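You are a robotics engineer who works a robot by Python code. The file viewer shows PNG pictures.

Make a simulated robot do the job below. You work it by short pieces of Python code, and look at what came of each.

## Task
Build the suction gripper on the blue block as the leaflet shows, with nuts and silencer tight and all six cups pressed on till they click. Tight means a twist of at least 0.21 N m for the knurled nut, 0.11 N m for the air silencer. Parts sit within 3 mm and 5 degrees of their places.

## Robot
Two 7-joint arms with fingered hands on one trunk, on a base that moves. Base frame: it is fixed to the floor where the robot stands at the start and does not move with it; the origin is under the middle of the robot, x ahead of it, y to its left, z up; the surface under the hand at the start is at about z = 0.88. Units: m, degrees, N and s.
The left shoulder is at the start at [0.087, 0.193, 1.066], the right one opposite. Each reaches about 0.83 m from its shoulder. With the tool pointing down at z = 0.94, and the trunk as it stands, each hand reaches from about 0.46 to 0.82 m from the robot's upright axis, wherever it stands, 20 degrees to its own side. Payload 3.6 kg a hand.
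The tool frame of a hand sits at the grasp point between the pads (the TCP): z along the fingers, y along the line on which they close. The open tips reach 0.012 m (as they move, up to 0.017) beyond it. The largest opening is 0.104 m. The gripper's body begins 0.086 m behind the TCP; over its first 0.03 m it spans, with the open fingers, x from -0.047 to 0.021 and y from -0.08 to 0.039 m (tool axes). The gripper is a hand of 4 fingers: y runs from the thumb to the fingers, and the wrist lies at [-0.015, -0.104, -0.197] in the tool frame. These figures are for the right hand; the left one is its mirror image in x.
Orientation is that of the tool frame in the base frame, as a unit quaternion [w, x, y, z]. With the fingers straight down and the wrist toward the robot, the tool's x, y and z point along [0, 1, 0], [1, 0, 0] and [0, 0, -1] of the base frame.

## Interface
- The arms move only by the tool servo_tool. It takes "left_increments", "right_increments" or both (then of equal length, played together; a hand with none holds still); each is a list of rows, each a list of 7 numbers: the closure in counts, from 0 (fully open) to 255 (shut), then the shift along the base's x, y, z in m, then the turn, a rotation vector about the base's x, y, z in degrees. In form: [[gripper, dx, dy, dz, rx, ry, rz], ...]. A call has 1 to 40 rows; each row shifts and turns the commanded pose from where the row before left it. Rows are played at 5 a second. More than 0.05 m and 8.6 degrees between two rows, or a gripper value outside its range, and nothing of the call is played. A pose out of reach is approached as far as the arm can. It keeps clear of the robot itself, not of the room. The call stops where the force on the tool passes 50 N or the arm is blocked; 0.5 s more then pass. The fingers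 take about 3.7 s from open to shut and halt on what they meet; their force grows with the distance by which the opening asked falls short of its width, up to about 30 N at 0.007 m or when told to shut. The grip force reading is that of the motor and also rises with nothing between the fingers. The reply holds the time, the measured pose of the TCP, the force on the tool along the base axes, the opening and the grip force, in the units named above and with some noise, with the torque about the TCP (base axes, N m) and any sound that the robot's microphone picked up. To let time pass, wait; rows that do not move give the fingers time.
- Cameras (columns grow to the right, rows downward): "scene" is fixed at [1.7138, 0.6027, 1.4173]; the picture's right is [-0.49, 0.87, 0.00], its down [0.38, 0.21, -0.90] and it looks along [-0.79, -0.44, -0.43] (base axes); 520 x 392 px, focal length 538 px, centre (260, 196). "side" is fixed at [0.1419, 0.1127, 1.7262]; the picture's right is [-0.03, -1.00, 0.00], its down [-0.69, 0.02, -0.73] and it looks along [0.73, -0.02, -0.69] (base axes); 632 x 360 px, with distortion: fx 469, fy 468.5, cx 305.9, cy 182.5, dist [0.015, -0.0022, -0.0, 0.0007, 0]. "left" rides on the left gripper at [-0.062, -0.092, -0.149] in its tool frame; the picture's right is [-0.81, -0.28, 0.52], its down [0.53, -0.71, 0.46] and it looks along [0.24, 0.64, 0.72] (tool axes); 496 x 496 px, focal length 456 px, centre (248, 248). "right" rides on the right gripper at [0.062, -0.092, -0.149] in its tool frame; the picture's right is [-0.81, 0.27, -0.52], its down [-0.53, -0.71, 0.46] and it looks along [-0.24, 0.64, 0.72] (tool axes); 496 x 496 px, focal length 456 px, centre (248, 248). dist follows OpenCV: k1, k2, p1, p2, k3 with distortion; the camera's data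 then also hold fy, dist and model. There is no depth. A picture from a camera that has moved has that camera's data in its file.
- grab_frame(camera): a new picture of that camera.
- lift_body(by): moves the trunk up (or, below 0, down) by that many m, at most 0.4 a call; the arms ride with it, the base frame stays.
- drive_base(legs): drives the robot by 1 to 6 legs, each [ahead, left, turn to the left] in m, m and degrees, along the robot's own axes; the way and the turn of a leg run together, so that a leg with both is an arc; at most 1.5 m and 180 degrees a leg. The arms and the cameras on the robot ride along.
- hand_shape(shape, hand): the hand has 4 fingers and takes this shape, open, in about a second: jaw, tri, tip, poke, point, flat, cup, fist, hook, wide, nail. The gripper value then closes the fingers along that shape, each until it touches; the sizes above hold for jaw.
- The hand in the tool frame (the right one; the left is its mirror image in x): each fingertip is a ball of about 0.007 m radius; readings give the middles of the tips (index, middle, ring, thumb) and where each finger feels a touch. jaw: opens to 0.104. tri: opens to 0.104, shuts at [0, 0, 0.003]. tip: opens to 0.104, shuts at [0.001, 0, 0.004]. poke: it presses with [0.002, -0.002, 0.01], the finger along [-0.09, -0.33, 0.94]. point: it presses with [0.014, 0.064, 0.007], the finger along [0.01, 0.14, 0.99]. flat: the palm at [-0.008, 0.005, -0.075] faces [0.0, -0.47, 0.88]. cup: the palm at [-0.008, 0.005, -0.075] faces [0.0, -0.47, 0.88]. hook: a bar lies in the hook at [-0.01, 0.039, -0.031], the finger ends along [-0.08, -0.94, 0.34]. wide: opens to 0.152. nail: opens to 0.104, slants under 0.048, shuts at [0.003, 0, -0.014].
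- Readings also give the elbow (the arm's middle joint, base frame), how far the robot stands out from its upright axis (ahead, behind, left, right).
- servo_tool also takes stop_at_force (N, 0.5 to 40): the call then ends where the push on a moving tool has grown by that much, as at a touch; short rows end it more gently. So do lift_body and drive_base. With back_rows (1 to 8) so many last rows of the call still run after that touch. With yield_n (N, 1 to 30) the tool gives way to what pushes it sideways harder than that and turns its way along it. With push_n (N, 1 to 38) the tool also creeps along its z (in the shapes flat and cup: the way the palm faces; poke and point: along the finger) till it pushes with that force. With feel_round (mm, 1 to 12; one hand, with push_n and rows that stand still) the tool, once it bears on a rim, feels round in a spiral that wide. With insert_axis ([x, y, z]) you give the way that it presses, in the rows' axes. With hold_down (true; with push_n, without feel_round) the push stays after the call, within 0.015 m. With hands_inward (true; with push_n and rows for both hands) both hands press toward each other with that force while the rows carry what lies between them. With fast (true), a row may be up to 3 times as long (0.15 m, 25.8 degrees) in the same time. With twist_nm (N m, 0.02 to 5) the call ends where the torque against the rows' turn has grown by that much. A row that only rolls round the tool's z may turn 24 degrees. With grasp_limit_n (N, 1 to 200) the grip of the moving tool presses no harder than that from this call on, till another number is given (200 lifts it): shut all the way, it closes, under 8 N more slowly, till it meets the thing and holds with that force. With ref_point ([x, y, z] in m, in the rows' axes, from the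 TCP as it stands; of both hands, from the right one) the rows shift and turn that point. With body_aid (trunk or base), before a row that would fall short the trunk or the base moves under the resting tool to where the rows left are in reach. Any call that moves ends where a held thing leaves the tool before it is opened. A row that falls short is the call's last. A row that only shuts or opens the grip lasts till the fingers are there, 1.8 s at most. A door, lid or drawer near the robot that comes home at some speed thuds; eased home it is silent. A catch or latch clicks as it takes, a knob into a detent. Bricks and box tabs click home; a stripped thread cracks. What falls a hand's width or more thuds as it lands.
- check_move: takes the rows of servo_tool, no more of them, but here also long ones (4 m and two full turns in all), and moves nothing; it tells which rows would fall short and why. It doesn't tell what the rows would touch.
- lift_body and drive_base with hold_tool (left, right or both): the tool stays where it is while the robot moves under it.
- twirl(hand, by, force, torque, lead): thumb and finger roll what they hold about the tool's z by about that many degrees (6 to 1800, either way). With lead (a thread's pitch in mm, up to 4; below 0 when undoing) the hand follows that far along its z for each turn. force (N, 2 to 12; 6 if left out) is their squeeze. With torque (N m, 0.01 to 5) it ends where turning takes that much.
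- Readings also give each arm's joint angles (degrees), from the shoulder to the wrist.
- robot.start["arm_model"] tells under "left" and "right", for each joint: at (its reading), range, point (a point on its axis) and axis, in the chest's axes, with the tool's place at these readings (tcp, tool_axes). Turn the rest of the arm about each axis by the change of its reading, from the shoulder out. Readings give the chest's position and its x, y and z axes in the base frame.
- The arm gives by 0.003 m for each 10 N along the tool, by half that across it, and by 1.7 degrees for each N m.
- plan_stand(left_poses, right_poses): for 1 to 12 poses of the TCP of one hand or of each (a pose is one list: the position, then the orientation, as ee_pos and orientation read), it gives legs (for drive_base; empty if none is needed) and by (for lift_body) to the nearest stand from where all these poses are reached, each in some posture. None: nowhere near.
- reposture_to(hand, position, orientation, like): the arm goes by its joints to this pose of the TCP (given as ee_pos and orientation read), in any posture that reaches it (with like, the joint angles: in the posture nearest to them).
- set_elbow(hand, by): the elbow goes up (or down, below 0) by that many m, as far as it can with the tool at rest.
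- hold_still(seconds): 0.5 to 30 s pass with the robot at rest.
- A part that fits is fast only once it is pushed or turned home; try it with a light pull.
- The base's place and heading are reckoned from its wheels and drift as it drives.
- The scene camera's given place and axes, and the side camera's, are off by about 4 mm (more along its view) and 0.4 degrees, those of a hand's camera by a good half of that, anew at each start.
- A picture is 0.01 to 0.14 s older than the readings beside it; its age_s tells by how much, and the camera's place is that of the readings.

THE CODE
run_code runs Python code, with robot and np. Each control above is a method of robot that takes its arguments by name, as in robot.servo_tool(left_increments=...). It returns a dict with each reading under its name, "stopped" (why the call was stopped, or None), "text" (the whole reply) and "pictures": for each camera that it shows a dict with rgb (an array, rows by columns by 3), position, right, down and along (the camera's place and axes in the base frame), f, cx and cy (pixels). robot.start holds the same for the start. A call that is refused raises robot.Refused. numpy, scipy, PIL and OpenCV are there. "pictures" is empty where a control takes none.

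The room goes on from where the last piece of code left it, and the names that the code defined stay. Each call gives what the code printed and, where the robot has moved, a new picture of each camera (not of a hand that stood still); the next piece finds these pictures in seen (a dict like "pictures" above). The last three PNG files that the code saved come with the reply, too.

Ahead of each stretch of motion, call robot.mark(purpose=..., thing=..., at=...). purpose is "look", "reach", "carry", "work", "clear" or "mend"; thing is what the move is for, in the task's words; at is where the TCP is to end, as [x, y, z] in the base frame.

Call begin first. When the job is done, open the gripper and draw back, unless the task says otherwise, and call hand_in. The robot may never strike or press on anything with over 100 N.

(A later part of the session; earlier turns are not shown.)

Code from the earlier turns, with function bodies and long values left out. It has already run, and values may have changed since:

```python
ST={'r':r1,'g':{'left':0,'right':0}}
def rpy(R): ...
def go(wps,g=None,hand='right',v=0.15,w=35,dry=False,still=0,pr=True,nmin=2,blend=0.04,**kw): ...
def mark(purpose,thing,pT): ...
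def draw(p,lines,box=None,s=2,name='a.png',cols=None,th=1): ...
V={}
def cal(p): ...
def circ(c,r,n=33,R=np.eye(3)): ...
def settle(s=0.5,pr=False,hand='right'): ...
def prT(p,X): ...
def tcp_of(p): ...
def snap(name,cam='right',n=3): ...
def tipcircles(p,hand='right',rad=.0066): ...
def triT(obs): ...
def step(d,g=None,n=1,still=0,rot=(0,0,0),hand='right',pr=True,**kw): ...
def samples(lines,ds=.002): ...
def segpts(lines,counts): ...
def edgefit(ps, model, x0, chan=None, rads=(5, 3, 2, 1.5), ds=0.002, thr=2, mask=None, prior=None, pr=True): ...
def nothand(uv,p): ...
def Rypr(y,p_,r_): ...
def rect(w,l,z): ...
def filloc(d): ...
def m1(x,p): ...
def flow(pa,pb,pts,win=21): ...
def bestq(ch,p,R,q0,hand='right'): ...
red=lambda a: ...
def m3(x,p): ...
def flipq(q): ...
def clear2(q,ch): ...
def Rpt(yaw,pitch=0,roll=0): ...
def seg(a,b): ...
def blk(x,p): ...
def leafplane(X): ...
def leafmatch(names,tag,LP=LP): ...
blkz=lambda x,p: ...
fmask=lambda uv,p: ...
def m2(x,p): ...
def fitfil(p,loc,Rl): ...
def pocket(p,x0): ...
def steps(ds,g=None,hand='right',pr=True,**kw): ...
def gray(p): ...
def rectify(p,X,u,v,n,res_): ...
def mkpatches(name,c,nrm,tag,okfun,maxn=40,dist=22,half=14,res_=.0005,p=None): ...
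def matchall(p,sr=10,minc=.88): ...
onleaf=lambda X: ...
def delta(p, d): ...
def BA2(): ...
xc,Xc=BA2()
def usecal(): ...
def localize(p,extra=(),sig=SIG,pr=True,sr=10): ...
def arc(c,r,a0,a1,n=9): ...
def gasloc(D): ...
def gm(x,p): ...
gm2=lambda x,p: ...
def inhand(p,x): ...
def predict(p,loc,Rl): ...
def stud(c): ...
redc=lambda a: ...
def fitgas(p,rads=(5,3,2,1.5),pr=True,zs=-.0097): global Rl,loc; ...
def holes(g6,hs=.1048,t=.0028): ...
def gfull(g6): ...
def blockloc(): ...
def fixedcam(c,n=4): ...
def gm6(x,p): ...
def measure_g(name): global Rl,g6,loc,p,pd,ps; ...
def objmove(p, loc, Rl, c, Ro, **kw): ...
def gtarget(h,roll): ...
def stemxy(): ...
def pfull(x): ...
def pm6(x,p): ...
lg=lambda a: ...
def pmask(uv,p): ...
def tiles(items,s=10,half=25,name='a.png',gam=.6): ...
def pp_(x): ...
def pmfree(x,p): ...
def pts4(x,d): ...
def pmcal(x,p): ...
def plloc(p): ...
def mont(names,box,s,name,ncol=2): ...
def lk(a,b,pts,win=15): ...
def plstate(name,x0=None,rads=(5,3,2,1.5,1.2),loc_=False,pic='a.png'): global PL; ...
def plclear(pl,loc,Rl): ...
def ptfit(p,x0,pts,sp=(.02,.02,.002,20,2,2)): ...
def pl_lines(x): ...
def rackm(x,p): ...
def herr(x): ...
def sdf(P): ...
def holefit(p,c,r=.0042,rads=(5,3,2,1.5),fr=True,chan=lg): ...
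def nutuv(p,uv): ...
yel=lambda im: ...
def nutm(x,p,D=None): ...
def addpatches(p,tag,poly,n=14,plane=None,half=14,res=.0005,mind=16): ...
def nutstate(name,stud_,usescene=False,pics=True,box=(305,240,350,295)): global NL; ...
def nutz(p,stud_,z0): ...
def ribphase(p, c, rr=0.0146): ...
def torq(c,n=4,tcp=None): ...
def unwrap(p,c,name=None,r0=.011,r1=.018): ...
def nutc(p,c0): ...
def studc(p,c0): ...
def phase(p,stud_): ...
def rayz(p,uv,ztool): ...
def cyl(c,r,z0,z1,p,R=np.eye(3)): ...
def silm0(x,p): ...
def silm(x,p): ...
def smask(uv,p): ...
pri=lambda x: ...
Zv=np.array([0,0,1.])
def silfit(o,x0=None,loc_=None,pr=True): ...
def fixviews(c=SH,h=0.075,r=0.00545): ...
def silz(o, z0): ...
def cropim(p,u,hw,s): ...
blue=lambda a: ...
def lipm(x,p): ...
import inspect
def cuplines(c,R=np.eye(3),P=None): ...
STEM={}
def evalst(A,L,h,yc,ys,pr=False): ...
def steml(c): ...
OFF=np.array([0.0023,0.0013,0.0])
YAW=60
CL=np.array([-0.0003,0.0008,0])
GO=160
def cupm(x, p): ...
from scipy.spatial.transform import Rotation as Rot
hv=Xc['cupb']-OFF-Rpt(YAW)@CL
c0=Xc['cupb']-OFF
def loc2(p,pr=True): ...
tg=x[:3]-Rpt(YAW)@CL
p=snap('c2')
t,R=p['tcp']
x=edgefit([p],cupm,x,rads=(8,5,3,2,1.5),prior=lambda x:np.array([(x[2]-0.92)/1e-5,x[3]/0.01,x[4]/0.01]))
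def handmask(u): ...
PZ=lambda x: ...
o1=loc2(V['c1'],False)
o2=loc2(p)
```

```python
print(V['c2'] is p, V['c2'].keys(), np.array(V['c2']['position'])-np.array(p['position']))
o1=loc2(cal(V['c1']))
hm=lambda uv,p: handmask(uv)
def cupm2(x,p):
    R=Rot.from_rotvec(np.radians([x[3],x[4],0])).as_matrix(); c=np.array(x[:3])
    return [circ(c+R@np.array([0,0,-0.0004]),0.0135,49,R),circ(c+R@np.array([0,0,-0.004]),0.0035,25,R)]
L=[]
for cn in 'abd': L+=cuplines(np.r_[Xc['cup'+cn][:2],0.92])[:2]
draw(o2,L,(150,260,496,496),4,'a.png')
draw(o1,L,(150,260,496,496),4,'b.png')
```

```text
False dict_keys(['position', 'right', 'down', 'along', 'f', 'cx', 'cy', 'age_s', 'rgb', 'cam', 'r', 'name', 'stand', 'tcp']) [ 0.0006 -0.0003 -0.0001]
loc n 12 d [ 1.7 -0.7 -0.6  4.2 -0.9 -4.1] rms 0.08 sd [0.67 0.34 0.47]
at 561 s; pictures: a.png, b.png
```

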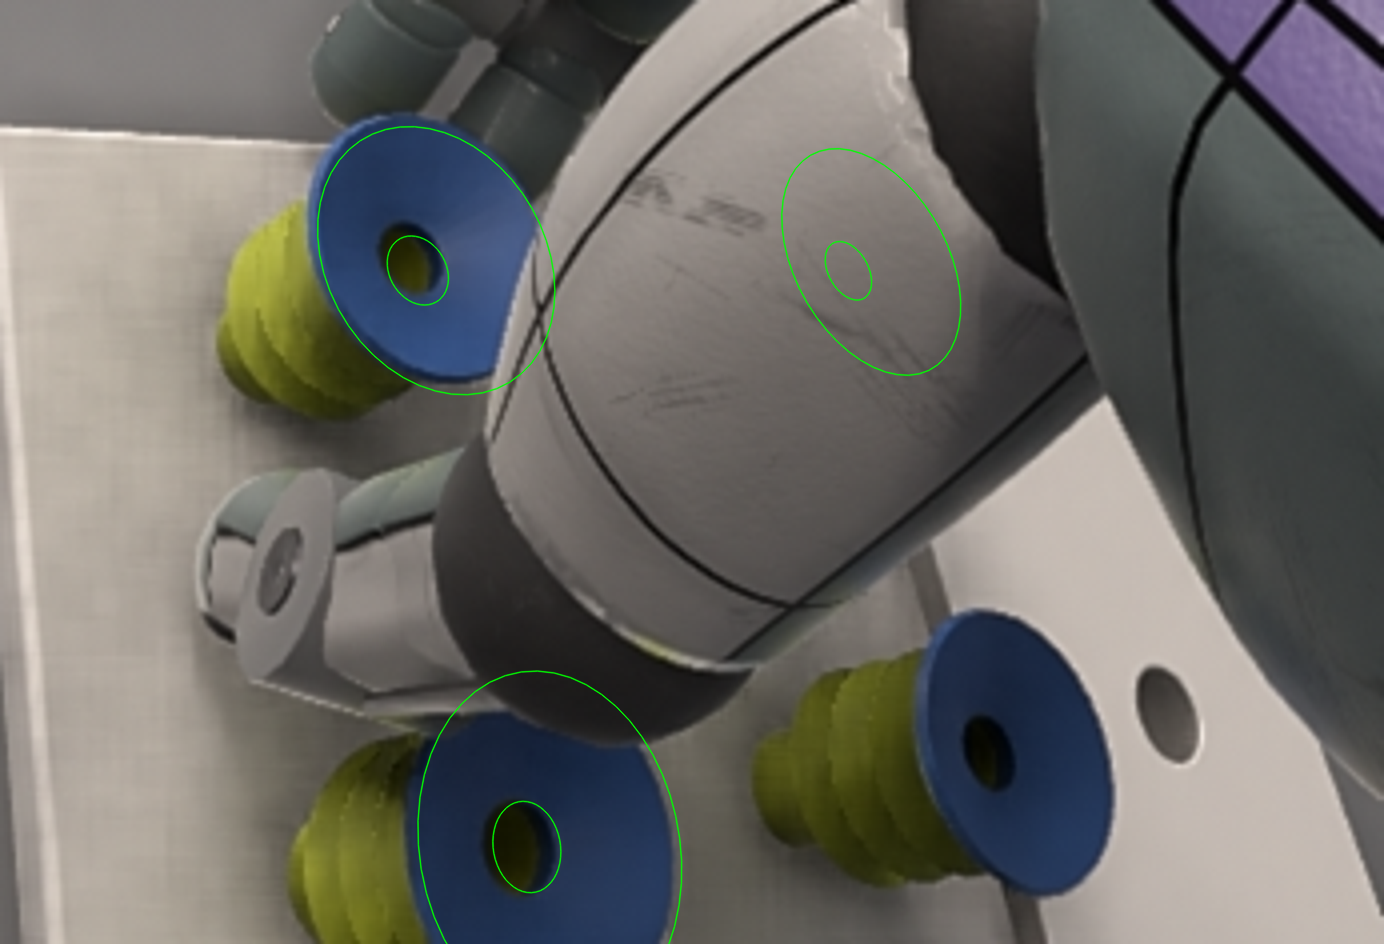

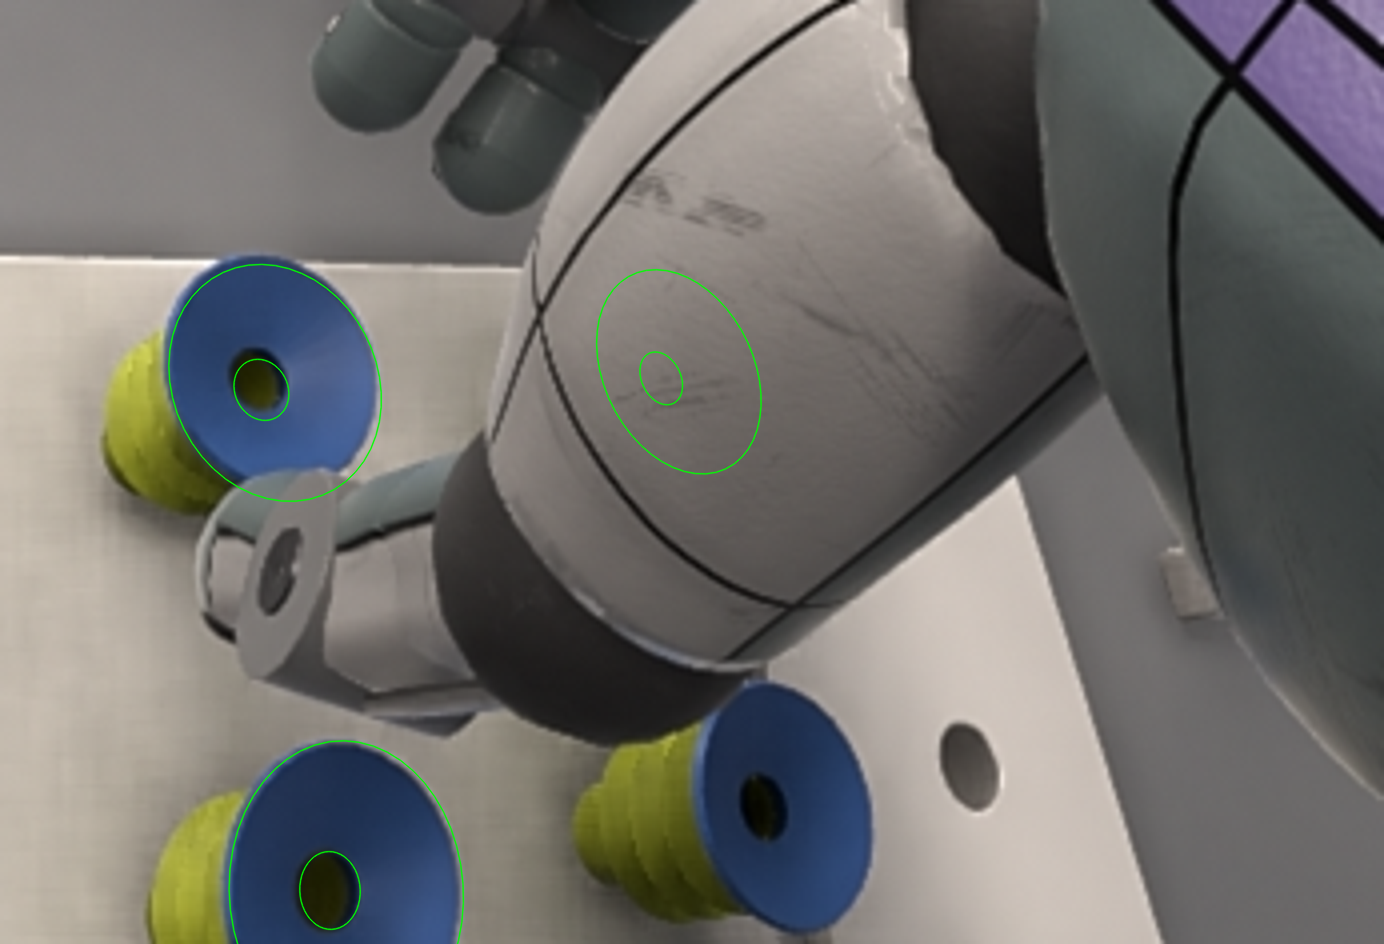

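```python
steps([[-0.001,0.0007,0.0012],[-0.001,0.0007,0.0011]],GO)
settle(0.5)
p=snap('c3'); t,R=p['tcp']
x=edgefit([p],cupm,x,rads=(8,5,3,2,1.5),prior=PZ,mask=hm)
print(R.T@(x[:3]-t))
o=loc2(p)
for cn in 'bcd':
    xo=edgefit([o],cupm,np.r_[Xc['cup'+cn][:2],0.92,0,0],rads=(8,5,3,2,1.5),prior=PZ,pr=False); print(cn,xo[:2],o['tcp'][1].T@(xo[:3]-o['tcp'][0]))
    xo=edgefit([o1],cupm,np.r_[Xc['cup'+cn][:2],0.92,0,0],rads=(8,5,3,2,1.5),prior=PZ,pr=False); print('   o1',xo[:2])
```

```text
t 562.2 right p [0.3668 0.6226 0.9124] ypr [59.71 -0.23 -0.1 ] F [-0.62 -0.26  0.7 ] M [ 0.    0.   -0.01] w 0.0393 gf 0.0 stop None
   q [100.7, 75.8, -83.7, 122.4, 67.9, -48.4, 21.9] tips [0.0089, 0.0274, 0.0039] [-0.0004, -0.0278, 0.0034]
   >> right joints allow a turn about the tool's z of: [140.0, -190.0]
   CAMTCP [0.366  0.6206 0.9132] [59.54 -0.01  0.  ]
fit [ 0.3673  0.6215  0.92    0.     -0.    ] n 54 med 0.38
[-0.0008  0.0015 -0.007 ]
loc n 6 d [ 1.2  1.2 -0.5  4.8 -0.2 -4.1] rms 0.1 sd [1.18 0.4  0.58]
b [0.3682 0.6226] [-0.0006  0.0012 -0.0076]
   o1 [0.3688 0.6224]
c [0.428  0.5696] [-0.0791 -0.0139 -0.0078]
   o1 [0.4288 0.5699]
d [0.368  0.5699] [-0.0274 -0.0442 -0.0078]
   o1 [0.3686 0.57  ]
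at 563 s; pictures: scene, right, side
```

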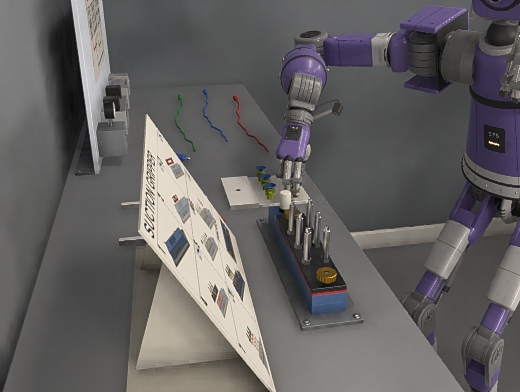

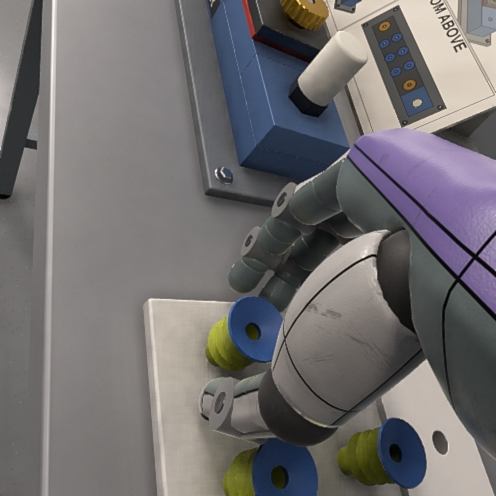

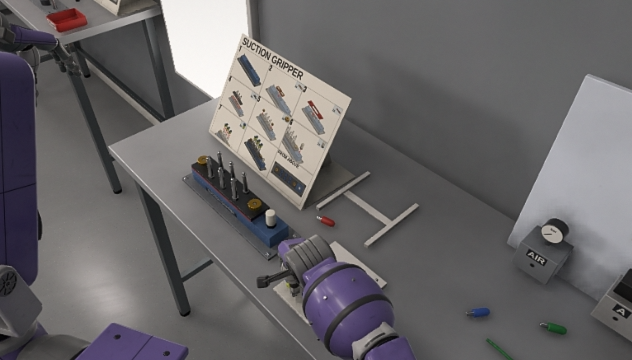

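```python
steps([[0,0,0]],255,grasp_limit_n=6)
settle(0.5,True)
p=snap('c4'); t,R=p['tcp']
print(ST['r']['right_fingertips'])
draw(p,cuplines(x[:3])+list(tipcircles(p)),(160,240,330,450),5,'a.png')
```

```text
t 564.6 right p [0.3666 0.6226 0.9123] ypr [59.71 -0.23 -0.1 ] F [ 0.01 -0.08  0.34] M [-0.02  0.01 -0.01] w 0.0152 gf 4.6 stop None
   q [100.6, 75.8, -83.7, 122.4, 68.0, -48.4, 21.9] tips [0.0091, 0.0128, 0.0043] [0.0008, -0.0186, 0.0026]
   >> right_touch: [[0.0049, 0.0082, 0.0039], [-0.0059, 0.0082, 0.0046], -, [0.0001, -0.0119, 0.0034]]
   >> right joints allow a turn about the tool's z of: [140.0, -190.0]
   CAMTCP [0.3659 0.6207 0.9131] [59.58  0.01  0.01]
t 565.1 right p [0.3666 0.6226 0.9122] ypr [59.71 -0.23 -0.1 ] F [-0.19  0.1   0.18] M [ 0.    0.   -0.01] w 0.0154 gf 4.6 stop None
   q [100.6, 75.8, -83.7, 122.4, 68.0, -48.4, 21.9] tips [0.0091, 0.0128, 0.0043] [0.0008, -0.0186, 0.0026]
   >> right_touch: [[0.0045, 0.008, 0.0038], [-0.0058, 0.0082, 0.0042], -, [0.0005, -0.0115, 0.0034]]
   CAMTCP [0.3659 0.6206 0.9129] [59.57  0.02  0.01]
[[0.0091, 0.0128, 0.0043], [-0.009, 0.0124, 0.0037], [-0.0263, -0.0063, -0.0633], [0.0008, -0.0186, 0.0026]]
at 565 s; pictures: scene, right, side, a.png
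```

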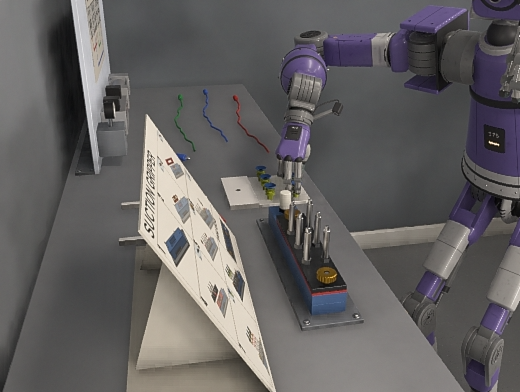

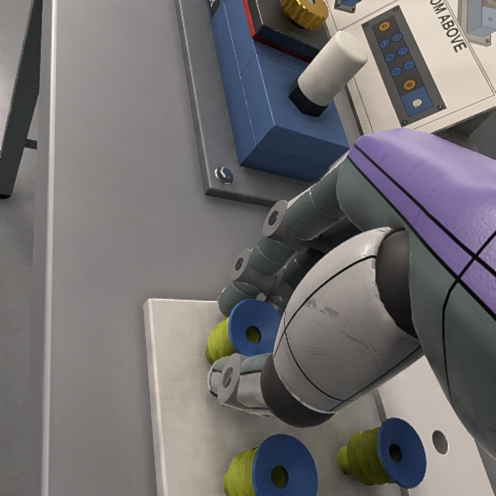

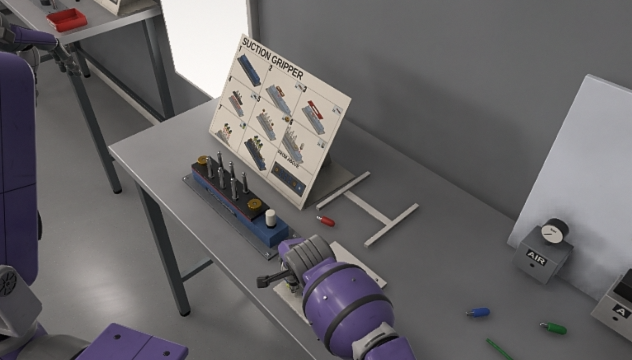

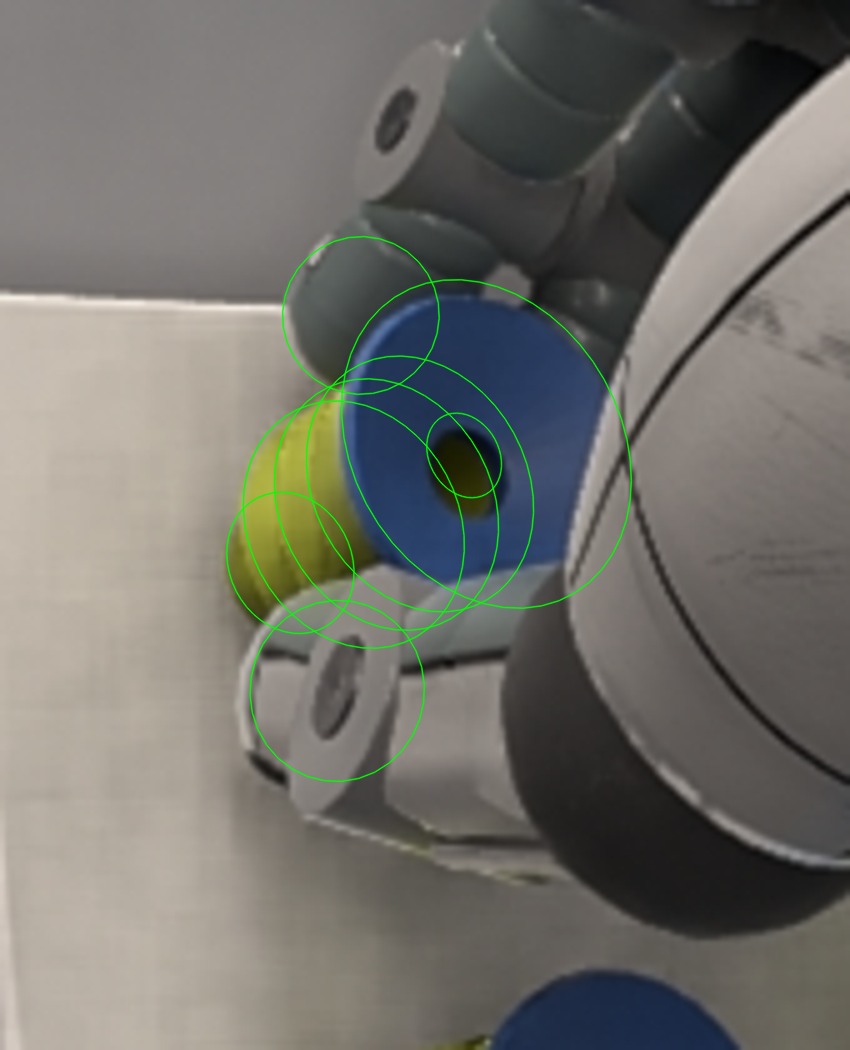

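```python
from scipy.ndimage import map_coordinates, gaussian_filter
from scipy.optimize import least_squares
import cv2
RINGS=np.array([(0.0135,-0.0004),(0.0035,-0.004),(0.0108,-0.0105),(0.0108,-0.016),(0.0108,-0.0216),(0.0064,-0.0335)])
def cupchan(p):
    a=np.asarray(p['rgb'],float); s=a.sum(2)+30
    return dict(b=(a[...,2]-a[...,0])/s, g=((a[...,0]+a[...,1])/2-a[...,2])/s, l=np.log(a.mean(2)+8))
THUMB_C=np.array([(205,400),(205,370),(214,358),(232,351),(272,351),(274,330),(283,305),(300,275),(340,238),(496,238),(496,440),(205,440)],np.float32)
THUMB_O=np.array([(196,420),(196,392),(208,378),(228,374),(250,374),(269,370),(274,330),(283,305),(300,275),(340,238),(400,238),(400,380),(335,440),(320,450),(205,445)],np.float32)
def ringpts(c,R,i,th,rg):
    r,z=rg[i]; return c+(R@np.stack([r*np.cos(th),r*np.sin(th),z+0*th])).T
def cupedges(p,c,R,rad,poly,rg,CH):
    th=np.linspace(0,2*np.pi,73)[:-1]
    U=[np.array(prT(p,ringpts(c,R,i,th,rg))) for i in range(6)]
    out=[]
    for i in range(6):
        u=U[i]; tn=np.roll(u,-1,0)-np.roll(u,1,0); n=np.stack([tn[:,1],-tn[:,0]],1); n/=np.linalg.norm(n,axis=1)[:,None]
        if np.sum(n*(u-u.mean(0)))<0: n=-n
        for k in range(0,72,3 if i==1 else 1):
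            pt=(float(u[k,0]),float(u[k,1]))
            if not(6<pt[0]<490 and 6<pt[1]<490): continue
            if poly is not None and cv2.pointPolygonTest(poly,pt,True)>-2: continue
            if i!=1:
                ins=max(cv2.pointPolygonTest(U[j].astype(np.float32),pt,True) for j in (0,2,3,4,5) if j!=i)
                if i>0 and ins>-0.7: continue
            s=np.arange(-rad-1,rad+1.01,0.25)
            P=u[k]+s[:,None]*n[k]
            im=CH['b'] if i==0 else (-CH['b']*1.0 if i==1 else CH['g'])
            if i==1: im=-CH['l']*0.25
            v=map_coordinates(im,[P[:,1]-PXO,P[:,0]-PXO],order=1); g=-(v[8:]-v[:-8]); ss=s[4:-4]
            j=int(np.argmax(g))
            if g[j]<0.02 or j in(0,len(g)-1): continue
            w=np.clip(g-0.6*g[j],0,None)*(abs(ss-ss[j])<1.6); d=(w*ss).sum()/w.sum()
            out.append((i,th[k],u[k]+d*n[k],n[k]))
    return out
PXO=0.0
def RofX(x): return Rot.from_rotvec(np.radians([x[3],x[4],0])).as_matrix()
def cupres(p,E,c,R,rg):
    I=np.array([e[0] for e in E]); TH=np.array([e[1] for e in E]); UV=np.array([e[2] for e in E]); N=np.array([e[3] for e in E])
    P=c+(R@np.stack([rg[I,0]*np.cos(TH),rg[I,0]*np.sin(TH),rg[I,1]])).T
    return ((np.array(prT(p,P))-UV)*N).sum(1)
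def cupfit(p,x0,poly,sz=0.0003,st=10,rads=(5,3,2,2),pr=True):
    CH=cupchan(p); x=np.array(x0,float); z0=x0[2]
    for rad in rads:
        E=cupedges(p,x[:3],RofX(x),rad,poly,RINGS,CH)
        f=lambda x: np.r_[cupres(p,E,x[:3],RofX(x),RINGS)*0.5,np.ones(16)*(x[2]-z0)/sz/4,np.ones(16)*x[3]/st/4,np.ones(16)*x[4]/st/4]
        s=least_squares(f,x,loss='soft_l1',f_scale=0.25,x_scale=[1e-3,1e-3,1e-3,1,1]); x=s.x
    r=cupres(p,E,x[:3],RofX(x),RINGS); I=np.array([e[0] for e in E])
    if pr: print('cupfit',x,'n',[int((I==i).sum()) for i in range(6)],'med',np.median(abs(r)).round(2))
    return x
# calibrate ring sizes on upright cups
obs=[]
for k,cns in (('c1','b'),('c2','bc'),('c3','bc'),('c4','cd')):
    pv=cal(V[k])
    for cn in cns:
        x0=edgefit([pv],cupm,np.r_[Xc['cup'+cn][:2]-[0.0015,0.0005],0.92,0,0],rads=(8,5,3,2),prior=PZ,pr=False)
        obs.append([pv,x0[:3].copy(),THUMB_O if k!='c4' else None,cupchan(pv)])
rg=RINGS.copy()
for rad in (3,2,2):
    Es=[cupedges(pv,c,np.eye(3),rad,poly,rg,CH) for pv,c,poly,CH in obs]
    def f(v):
        g=v[:12].reshape(6,2); o_=[cupres(ob[0],E,np.r_[v[12+2*j:14+2*j],0.92],np.eye(3),g) for j,(ob,E) in enumerate(zip(obs,Es))]
        return np.concatenate(o_+[((g-RINGS)/0.0005).ravel(),[(g[0,1]-RINGS[0,1])/1e-6]])
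    s=least_squares(f,np.r_[rg.ravel(),np.concatenate([ob[1][:2] for ob in obs])],loss='soft_l1',f_scale=0.4,x_scale=1e-3)
    rg=s.x[:12].reshape(6,2)
    for j,ob in enumerate(obs): ob[1][:2]=s.x[12+2*j:14+2*j]
print(rg*1000,np.median(abs(s.fun)))
RINGS=rg
for k in ('c1','c2','c3'):
    pv=cal(V[k]); xx=cupfit(pv,np.array([0.3673,0.622,0.92,0,0]),THUMB_O)
xx=cupfit(cal(V['c3']),np.array([0.3673,0.622,0.92,0,0]),THUMB_C)
xx=cupfit(p,np.array([0.3668,0.6205,0.92,0,0]),THUMB_C)
draw(p,cuplines(xx[:3],RofX(xx),[tuple(a) for a in RINGS]),(160,240,330,450),5,'a.png')
```

```text
[[ 13.4366  -0.4   ]
 [  3.553   -3.7842]
 [ 10.9     -9.1016]
 [ 10.8439 -15.8616]
 [ 10.8842 -21.623 ]
 [  5.8902 -33.8311]] 0.21653818615693332
cupfit [0.3672 0.6232 0.92   0.6697 0.3371] n [56, 24, 0, 1, 18, 19] med 0.12
cupfit [0.3667 0.6217 0.92   0.4937 0.0078] n [49, 24, 0, 7, 25, 27] med 0.17
cupfit [0.367  0.6215 0.92   0.2895 0.2622] n [46, 24, 0, 6, 24, 27] med 0.17
cupfit [0.3671 0.6216 0.92   0.6594 0.2716] n [35, 24, 0, 3, 12, 17] med 0.13
cupfit [0.3669 0.6203 0.92   1.5044 0.0407] n [36, 24, 0, 2, 12, 16] med 0.27
at 565 s; pictures: a.png
```

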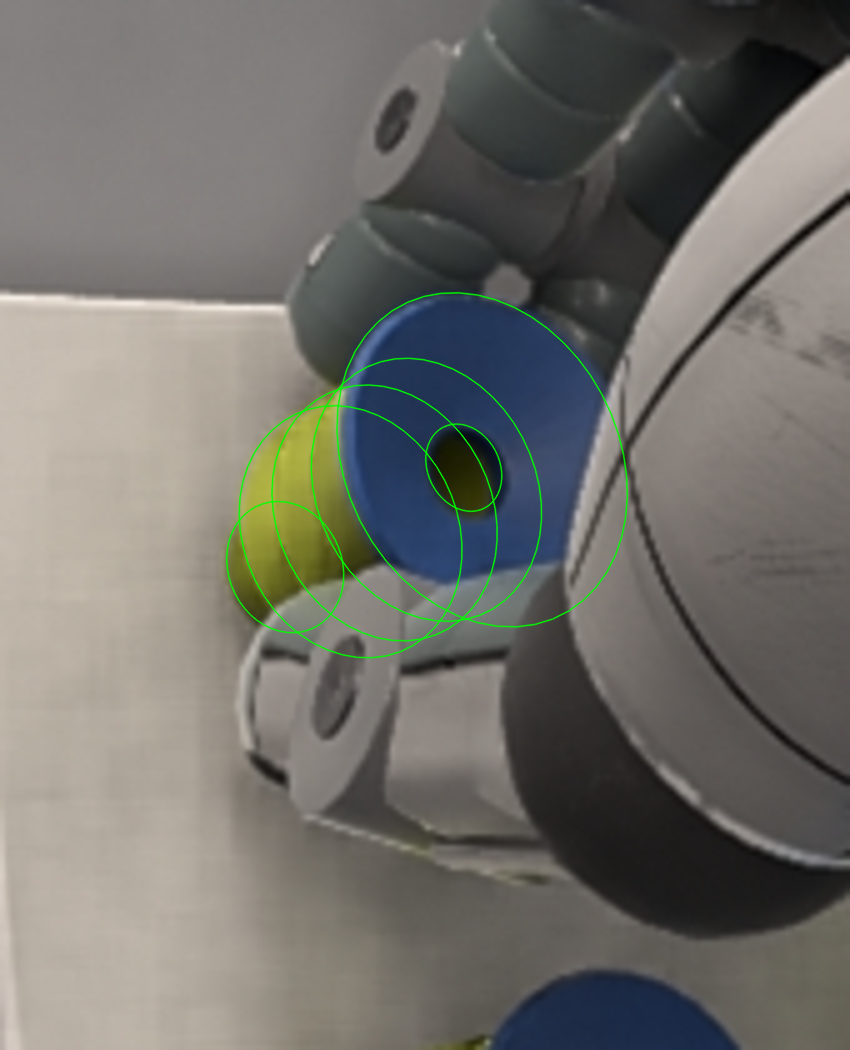

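```python
def consts(f):
    o=[]
    for c in f.co_consts: o.append(consts(c) if hasattr(c,'co_consts') else c)
    return o
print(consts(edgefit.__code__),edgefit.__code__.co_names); print(consts(draw.__code__))
t,R=p['tcp']
ZT=-0.0076
def cup_inhand(p,zt,x0=None,pr=True):
    t,R=p['tcp']; c=t+R@np.array([-0.0005,-0.0005,zt])
    x=cupfit(p,np.r_[c,0,0] if x0 is None else np.r_[c,x0[3:]],THUMB_C,pr=pr)
    b=x[:3]+RofX(x)@np.array([0,0,-0.0335])
    if pr: print(' top in tool',R.T@(x[:3]-t),'bottom in tool',R.T@(b-t),'bottom',b)
    return x,b
for PXO in (0.0,0.5):
    cupfit(cal(V['c3']),np.array([0.3673,0.622,0.92,0,0]),THUMB_C); cup_inhand(p,ZT)
S=STEM['ni']
hv=S-OFF-Rpt(YAW)@np.array([0,0.0,0]); hv[2]=S[2]+0.0335+ZT+0.014
print(hv)
wps=[(t+[0,0.004,0.06],Rpt(YAW)),(np.array([t[0]+0.01,t[1]+0.08,hv[2]-0.01]),Rpt(YAW)),(hv,Rpt(YAW))]
go(wps,255,v=0.15,dry=True)
```

```text
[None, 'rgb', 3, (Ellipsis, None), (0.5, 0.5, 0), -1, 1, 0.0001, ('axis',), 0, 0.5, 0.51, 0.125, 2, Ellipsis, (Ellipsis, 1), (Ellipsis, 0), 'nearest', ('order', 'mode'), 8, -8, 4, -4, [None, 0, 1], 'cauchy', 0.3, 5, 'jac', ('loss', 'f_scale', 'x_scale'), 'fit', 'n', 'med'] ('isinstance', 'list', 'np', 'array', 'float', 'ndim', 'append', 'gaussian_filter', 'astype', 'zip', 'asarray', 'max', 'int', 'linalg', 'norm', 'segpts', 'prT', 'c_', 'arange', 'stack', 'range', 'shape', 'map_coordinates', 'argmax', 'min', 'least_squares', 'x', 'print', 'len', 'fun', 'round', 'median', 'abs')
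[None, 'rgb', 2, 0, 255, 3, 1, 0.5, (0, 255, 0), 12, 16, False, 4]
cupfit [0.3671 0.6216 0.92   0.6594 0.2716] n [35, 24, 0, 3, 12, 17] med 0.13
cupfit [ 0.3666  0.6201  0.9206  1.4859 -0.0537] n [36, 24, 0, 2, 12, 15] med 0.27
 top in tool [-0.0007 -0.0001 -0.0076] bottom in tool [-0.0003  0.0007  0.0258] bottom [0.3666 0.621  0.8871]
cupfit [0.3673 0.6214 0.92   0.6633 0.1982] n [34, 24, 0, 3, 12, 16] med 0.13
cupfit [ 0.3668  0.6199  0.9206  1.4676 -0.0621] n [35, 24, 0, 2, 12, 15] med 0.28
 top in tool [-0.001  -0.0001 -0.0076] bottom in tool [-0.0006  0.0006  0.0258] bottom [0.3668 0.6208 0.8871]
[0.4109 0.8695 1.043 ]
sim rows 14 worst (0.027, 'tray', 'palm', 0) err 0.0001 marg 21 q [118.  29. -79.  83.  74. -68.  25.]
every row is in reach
at 565 s; pictures: scene, side
```

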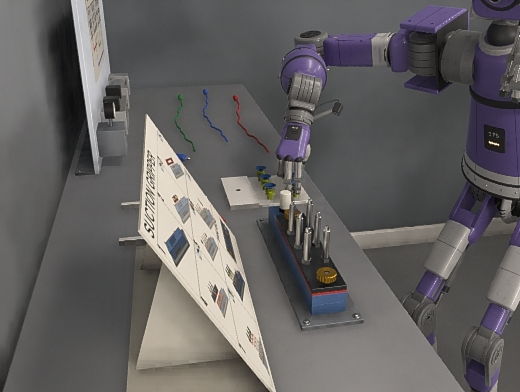

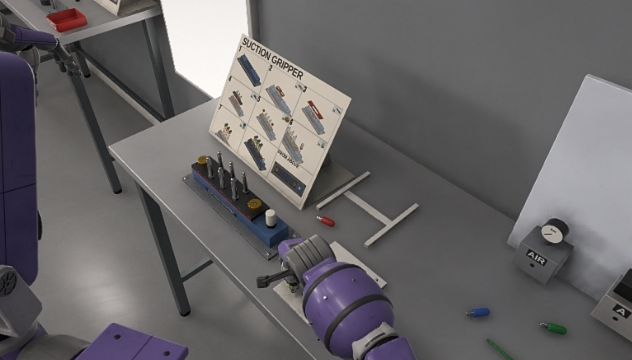

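```python
PXO=0.0
wps[0]=(t+[0,0,0.065],Rpt(YAW))
mark('carry','suction cup 1',S+Zv*0.0165)
go(wps,255,v=0.15)
settle(0.5)
def look_stem(name,S,zt,x0=None,fix=True):
    p=snap(name); o=loc2(p); print('tcp',o['tcp'][0],rpy(o['tcp'][1]))
    x,b=cup_inhand(o,zt,x0); print(' stem-bottom',S-b)
    L=cuplines(x[:3],RofX(x),[tuple(RINGS[i]) for i in (0,1,4,5)])
    for s_ in STEM.values(): L+=steml(s_)[1:]
    draw(o,L,(110,150,320,430),4,'a.png')
    if fix: fixviews(S,0.06,0.0035)
    return o,x,b
o,x,b=look_stem('c5',S,ZT)
```

```text
t 568.4 right p [0.4108 0.8713 1.0424] ypr [60.28 -0.02  0.16] F [-0.52  0.32 -0.3 ] M [-0.01  0.02 -0.01] w 0.0155 gf 6.1 stop None
   q [118.7, 28.3, -79.7, 82.0, 74.9, -66.7, 24.3] tips [0.0092, 0.0112, 0.0036] [0.0008, -0.0186, 0.0026]
   >> right_touch: [[0.0053, 0.0084, 0.0035], [-0.0063, 0.008, 0.0035], -, [-0.0002, -0.0122, 0.0029]]
   >> right joints allow a turn about the tool's z of: [110.0, -70.0]
   CAMTCP [0.4123 0.8703 1.0424] [60.2  -0.05  0.02]
loc n 17 d [ 1.5  0.   0.2  1.7 -1.2 -0.9] rms 0.05 sd [0.3  0.29 0.36]
tcp [0.4138 0.8701 1.0426] [60.1161 -0.2444 -0.0144]
cupfit [0.4144 0.8699 1.0502 1.0138 1.6581] n [35, 24, 0, 4, 12, 18] med 0.53
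 top in tool [-0.0006  0.0001 -0.0076] bottom in tool [0.0005 0.     0.0258] bottom [0.4134 0.8705 1.0168]
 stem-bottom [-0.0002  0.0003 -0.0136]
at 569 s; pictures: scene, right, side, a.png, b.png
```

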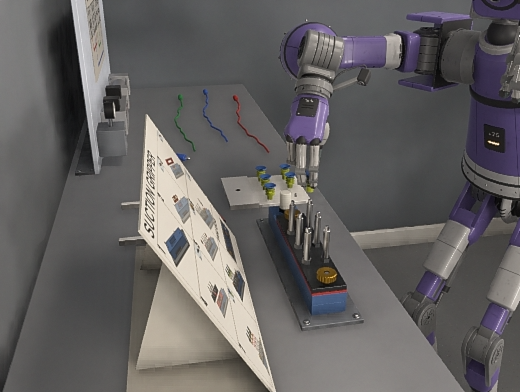

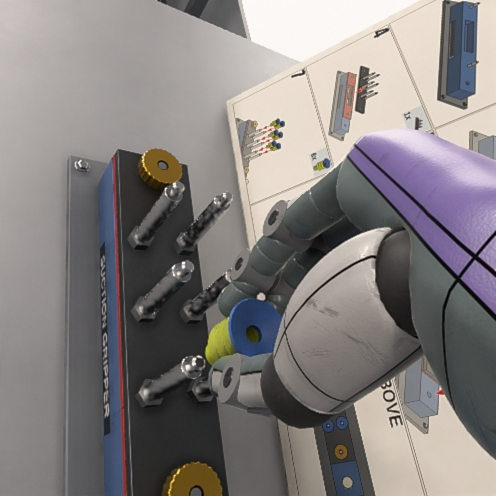

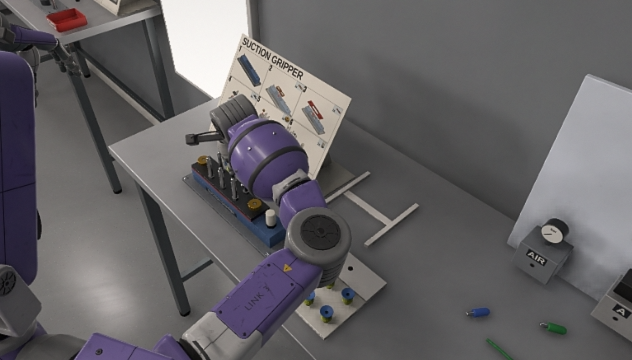

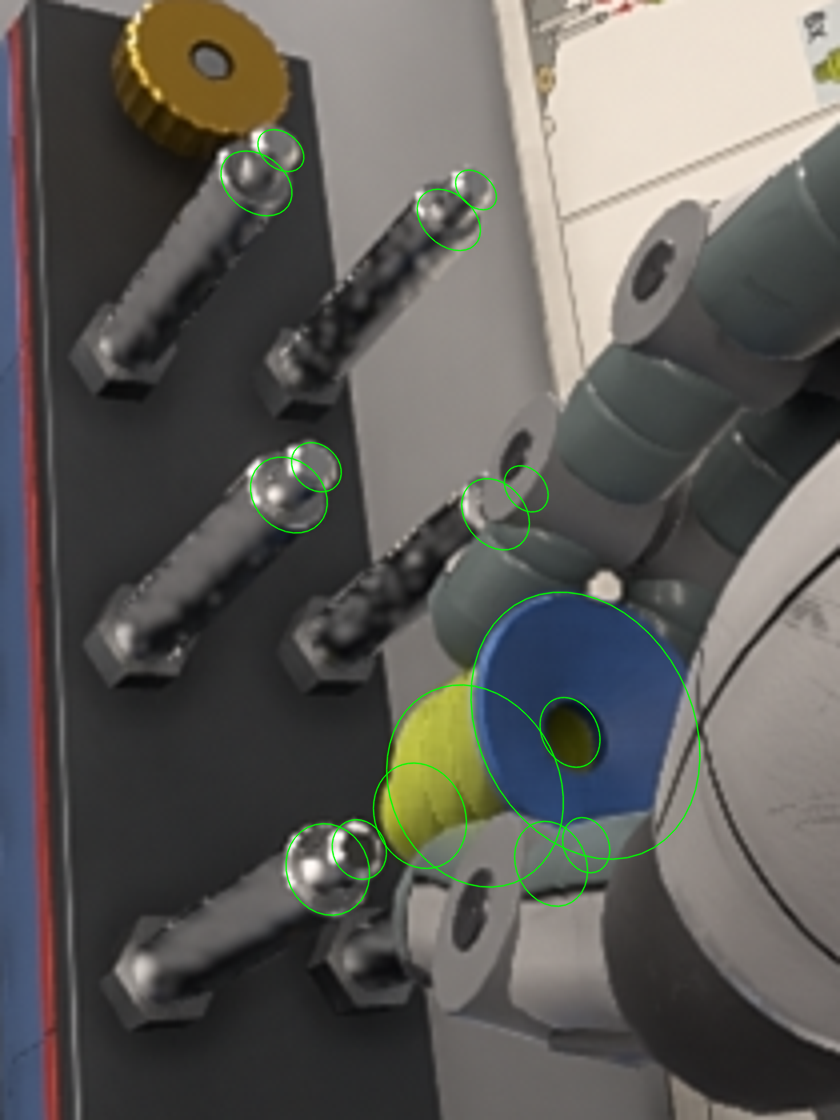

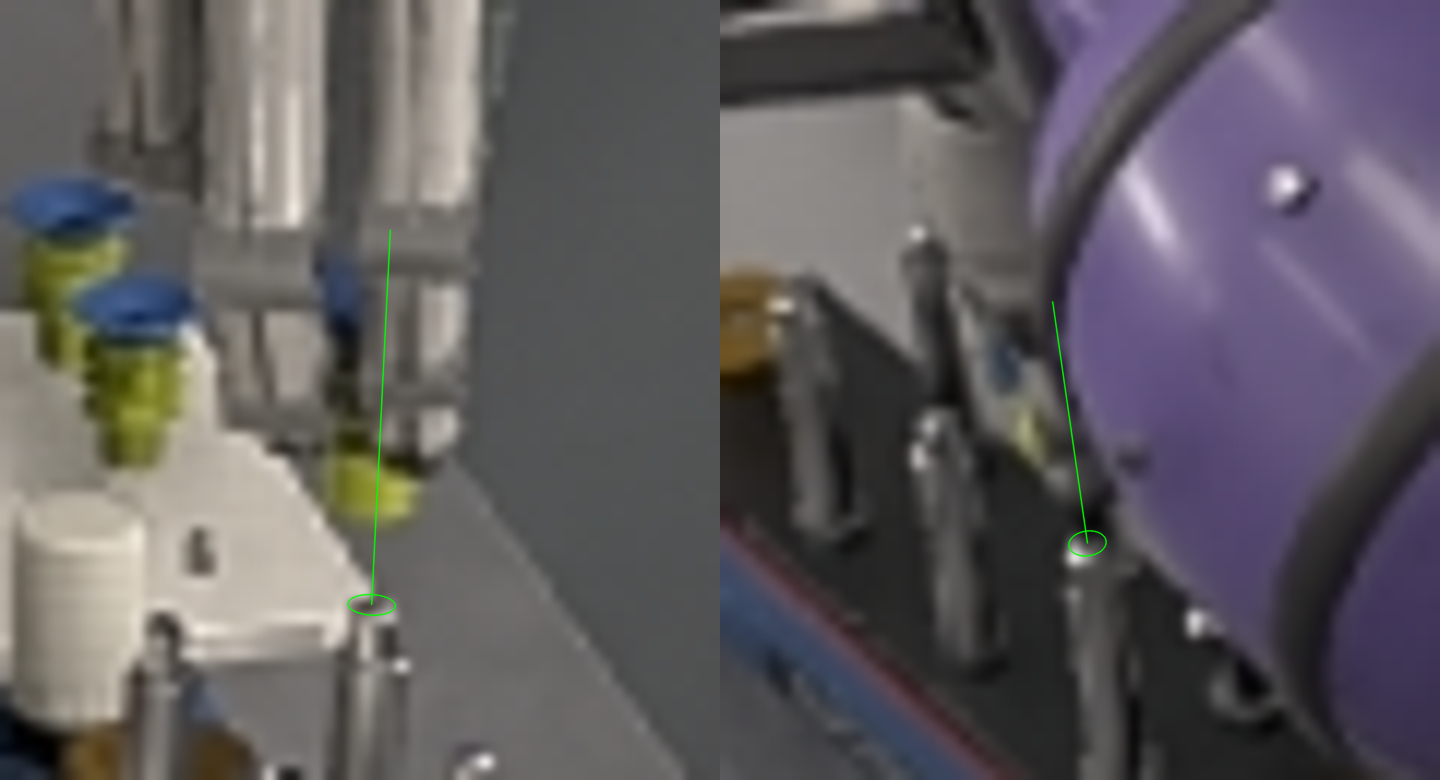

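```python
def cupchan(p):
    a=np.asarray(p['rgb'],float)
    return dict(b=(a[...,2]-a[...,0])/300, g=((a[...,0]+a[...,1])/2-a[...,2])/300, l=np.log(a.mean(2)+8))
for ob in obs: ob[3]=cupchan(ob[0])
R0=np.array([(0.0135,-0.0004),(0.0035,-0.004),(0.0108,-0.0105),(0.0108,-0.016),(0.0108,-0.0216),(0.0064,-0.0335)]); rg=R0.copy()
for rad in (3,2,2):
    Es=[cupedges(pv,c,np.eye(3),rad,poly,rg,CH) for pv,c,poly,CH in obs]
    def f(v):
        g=v[:12].reshape(6,2); o_=[cupres(ob[0],E,np.r_[v[12+2*j:14+2*j],0.92],np.eye(3),g) for j,(ob,E) in enumerate(zip(obs,Es))]
        return np.concatenate(o_+[((g-R0)/0.0003).ravel(),[(g[0,1]-R0[0,1])/1e-6]])
    s=least_squares(f,np.r_[rg.ravel(),np.concatenate([ob[1][:2] for ob in obs])],loss='soft_l1',f_scale=0.4,x_scale=1e-3)
    rg=s.x[:12].reshape(6,2)
    for j,ob in enumerate(obs): ob[1][:2]=s.x[12+2*j:14+2*j]
print(rg*1000); RINGS=rg
cupfit(cal(V['c3']),np.array([0.3673,0.622,0.92,0,0]),THUMB_C); cup_inhand(cal(V['c4']),ZT); x,b=cup_inhand(o,ZT); print(S-b)
steps([[-0.0002,0,-0.003],[-0.0003,0,-0.004],[-0.0002,0,-0.0025],[0,0,-0.001]],255)
settle(0.5)
o,x,b=look_stem('c6',S,ZT)
```

```text
[[ 13.5319  -0.4   ]
 [  3.5525  -3.9216]
 [ 10.7884 -10.2431]
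 [ 10.8739 -15.9872]
 [ 10.9387 -21.8175]
 [  6.0144 -33.772 ]]
cupfit [0.3671 0.6218 0.92   0.2709 0.1178] n [38, 24, 0, 3, 12, 15] med 0.17
cupfit [0.3667 0.6201 0.9206 1.5974 0.0374] n [36, 24, 0, 2, 12, 15] med 0.18
 top in tool [-0.0009 -0.0001 -0.0076] bottom in tool [-0.0004  0.0007  0.0258] bottom [0.3666 0.621  0.8871]
cupfit [0.4146 0.8699 1.0502 1.359  0.442 ] n [36, 24, 0, 3, 12, 16] med 0.24
 top in tool [-0.0008  0.0002 -0.0076] bottom in tool [-0.0002  0.0006  0.0258] bottom [0.4143 0.8707 1.0167]
[-0.0012  0.0001 -0.0136]
t 569.9 right p [0.4102 0.8722 1.0314] ypr [60.12 -0.09  0.07] F [-0.55  0.74  0.  ] M [-0.01 -0.02 -0.02] w 0.0155 gf 5.9 stop None
   q [118.1, 28.7, -81.4, 82.7, 74.4, -64.8, 25.2] tips [0.0092, 0.0112, 0.0036] [0.0008, -0.0186, 0.0026]
   >> right_touch: [[0.0051, 0.0077, 0.0042], [-0.006, 0.008, 0.003], -, [0.0004, -0.0118, 0.0029]]
   >> right joints allow a turn about the tool's z of: [110.0, -70.0]
   CAMTCP [0.4098 0.8702 1.0303] [60.15 -0.14  0.12]
loc n 17 d [ 3.1  0.1  0.5  0.1 -2.8 -1.2] rms 0.07 sd [0.31 0.28 0.36]
tcp [0.4128 0.8703 1.031 ] [60.0988 -0.2401 -0.0192]
cupfit [0.4136 0.8701 1.0387 2.0094 0.1614] n [36, 24, 0, 2, 12, 15] med 0.28
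 top in tool [-0.0008  0.0002 -0.0076] bottom in tool [-0.0001  0.001   0.0258] bottom [0.4135 0.8713 1.0052]
 stem-bottom [-0.0004 -0.0005 -0.0021]
at 570 s; pictures: scene, right, side, a.png, b.png
```

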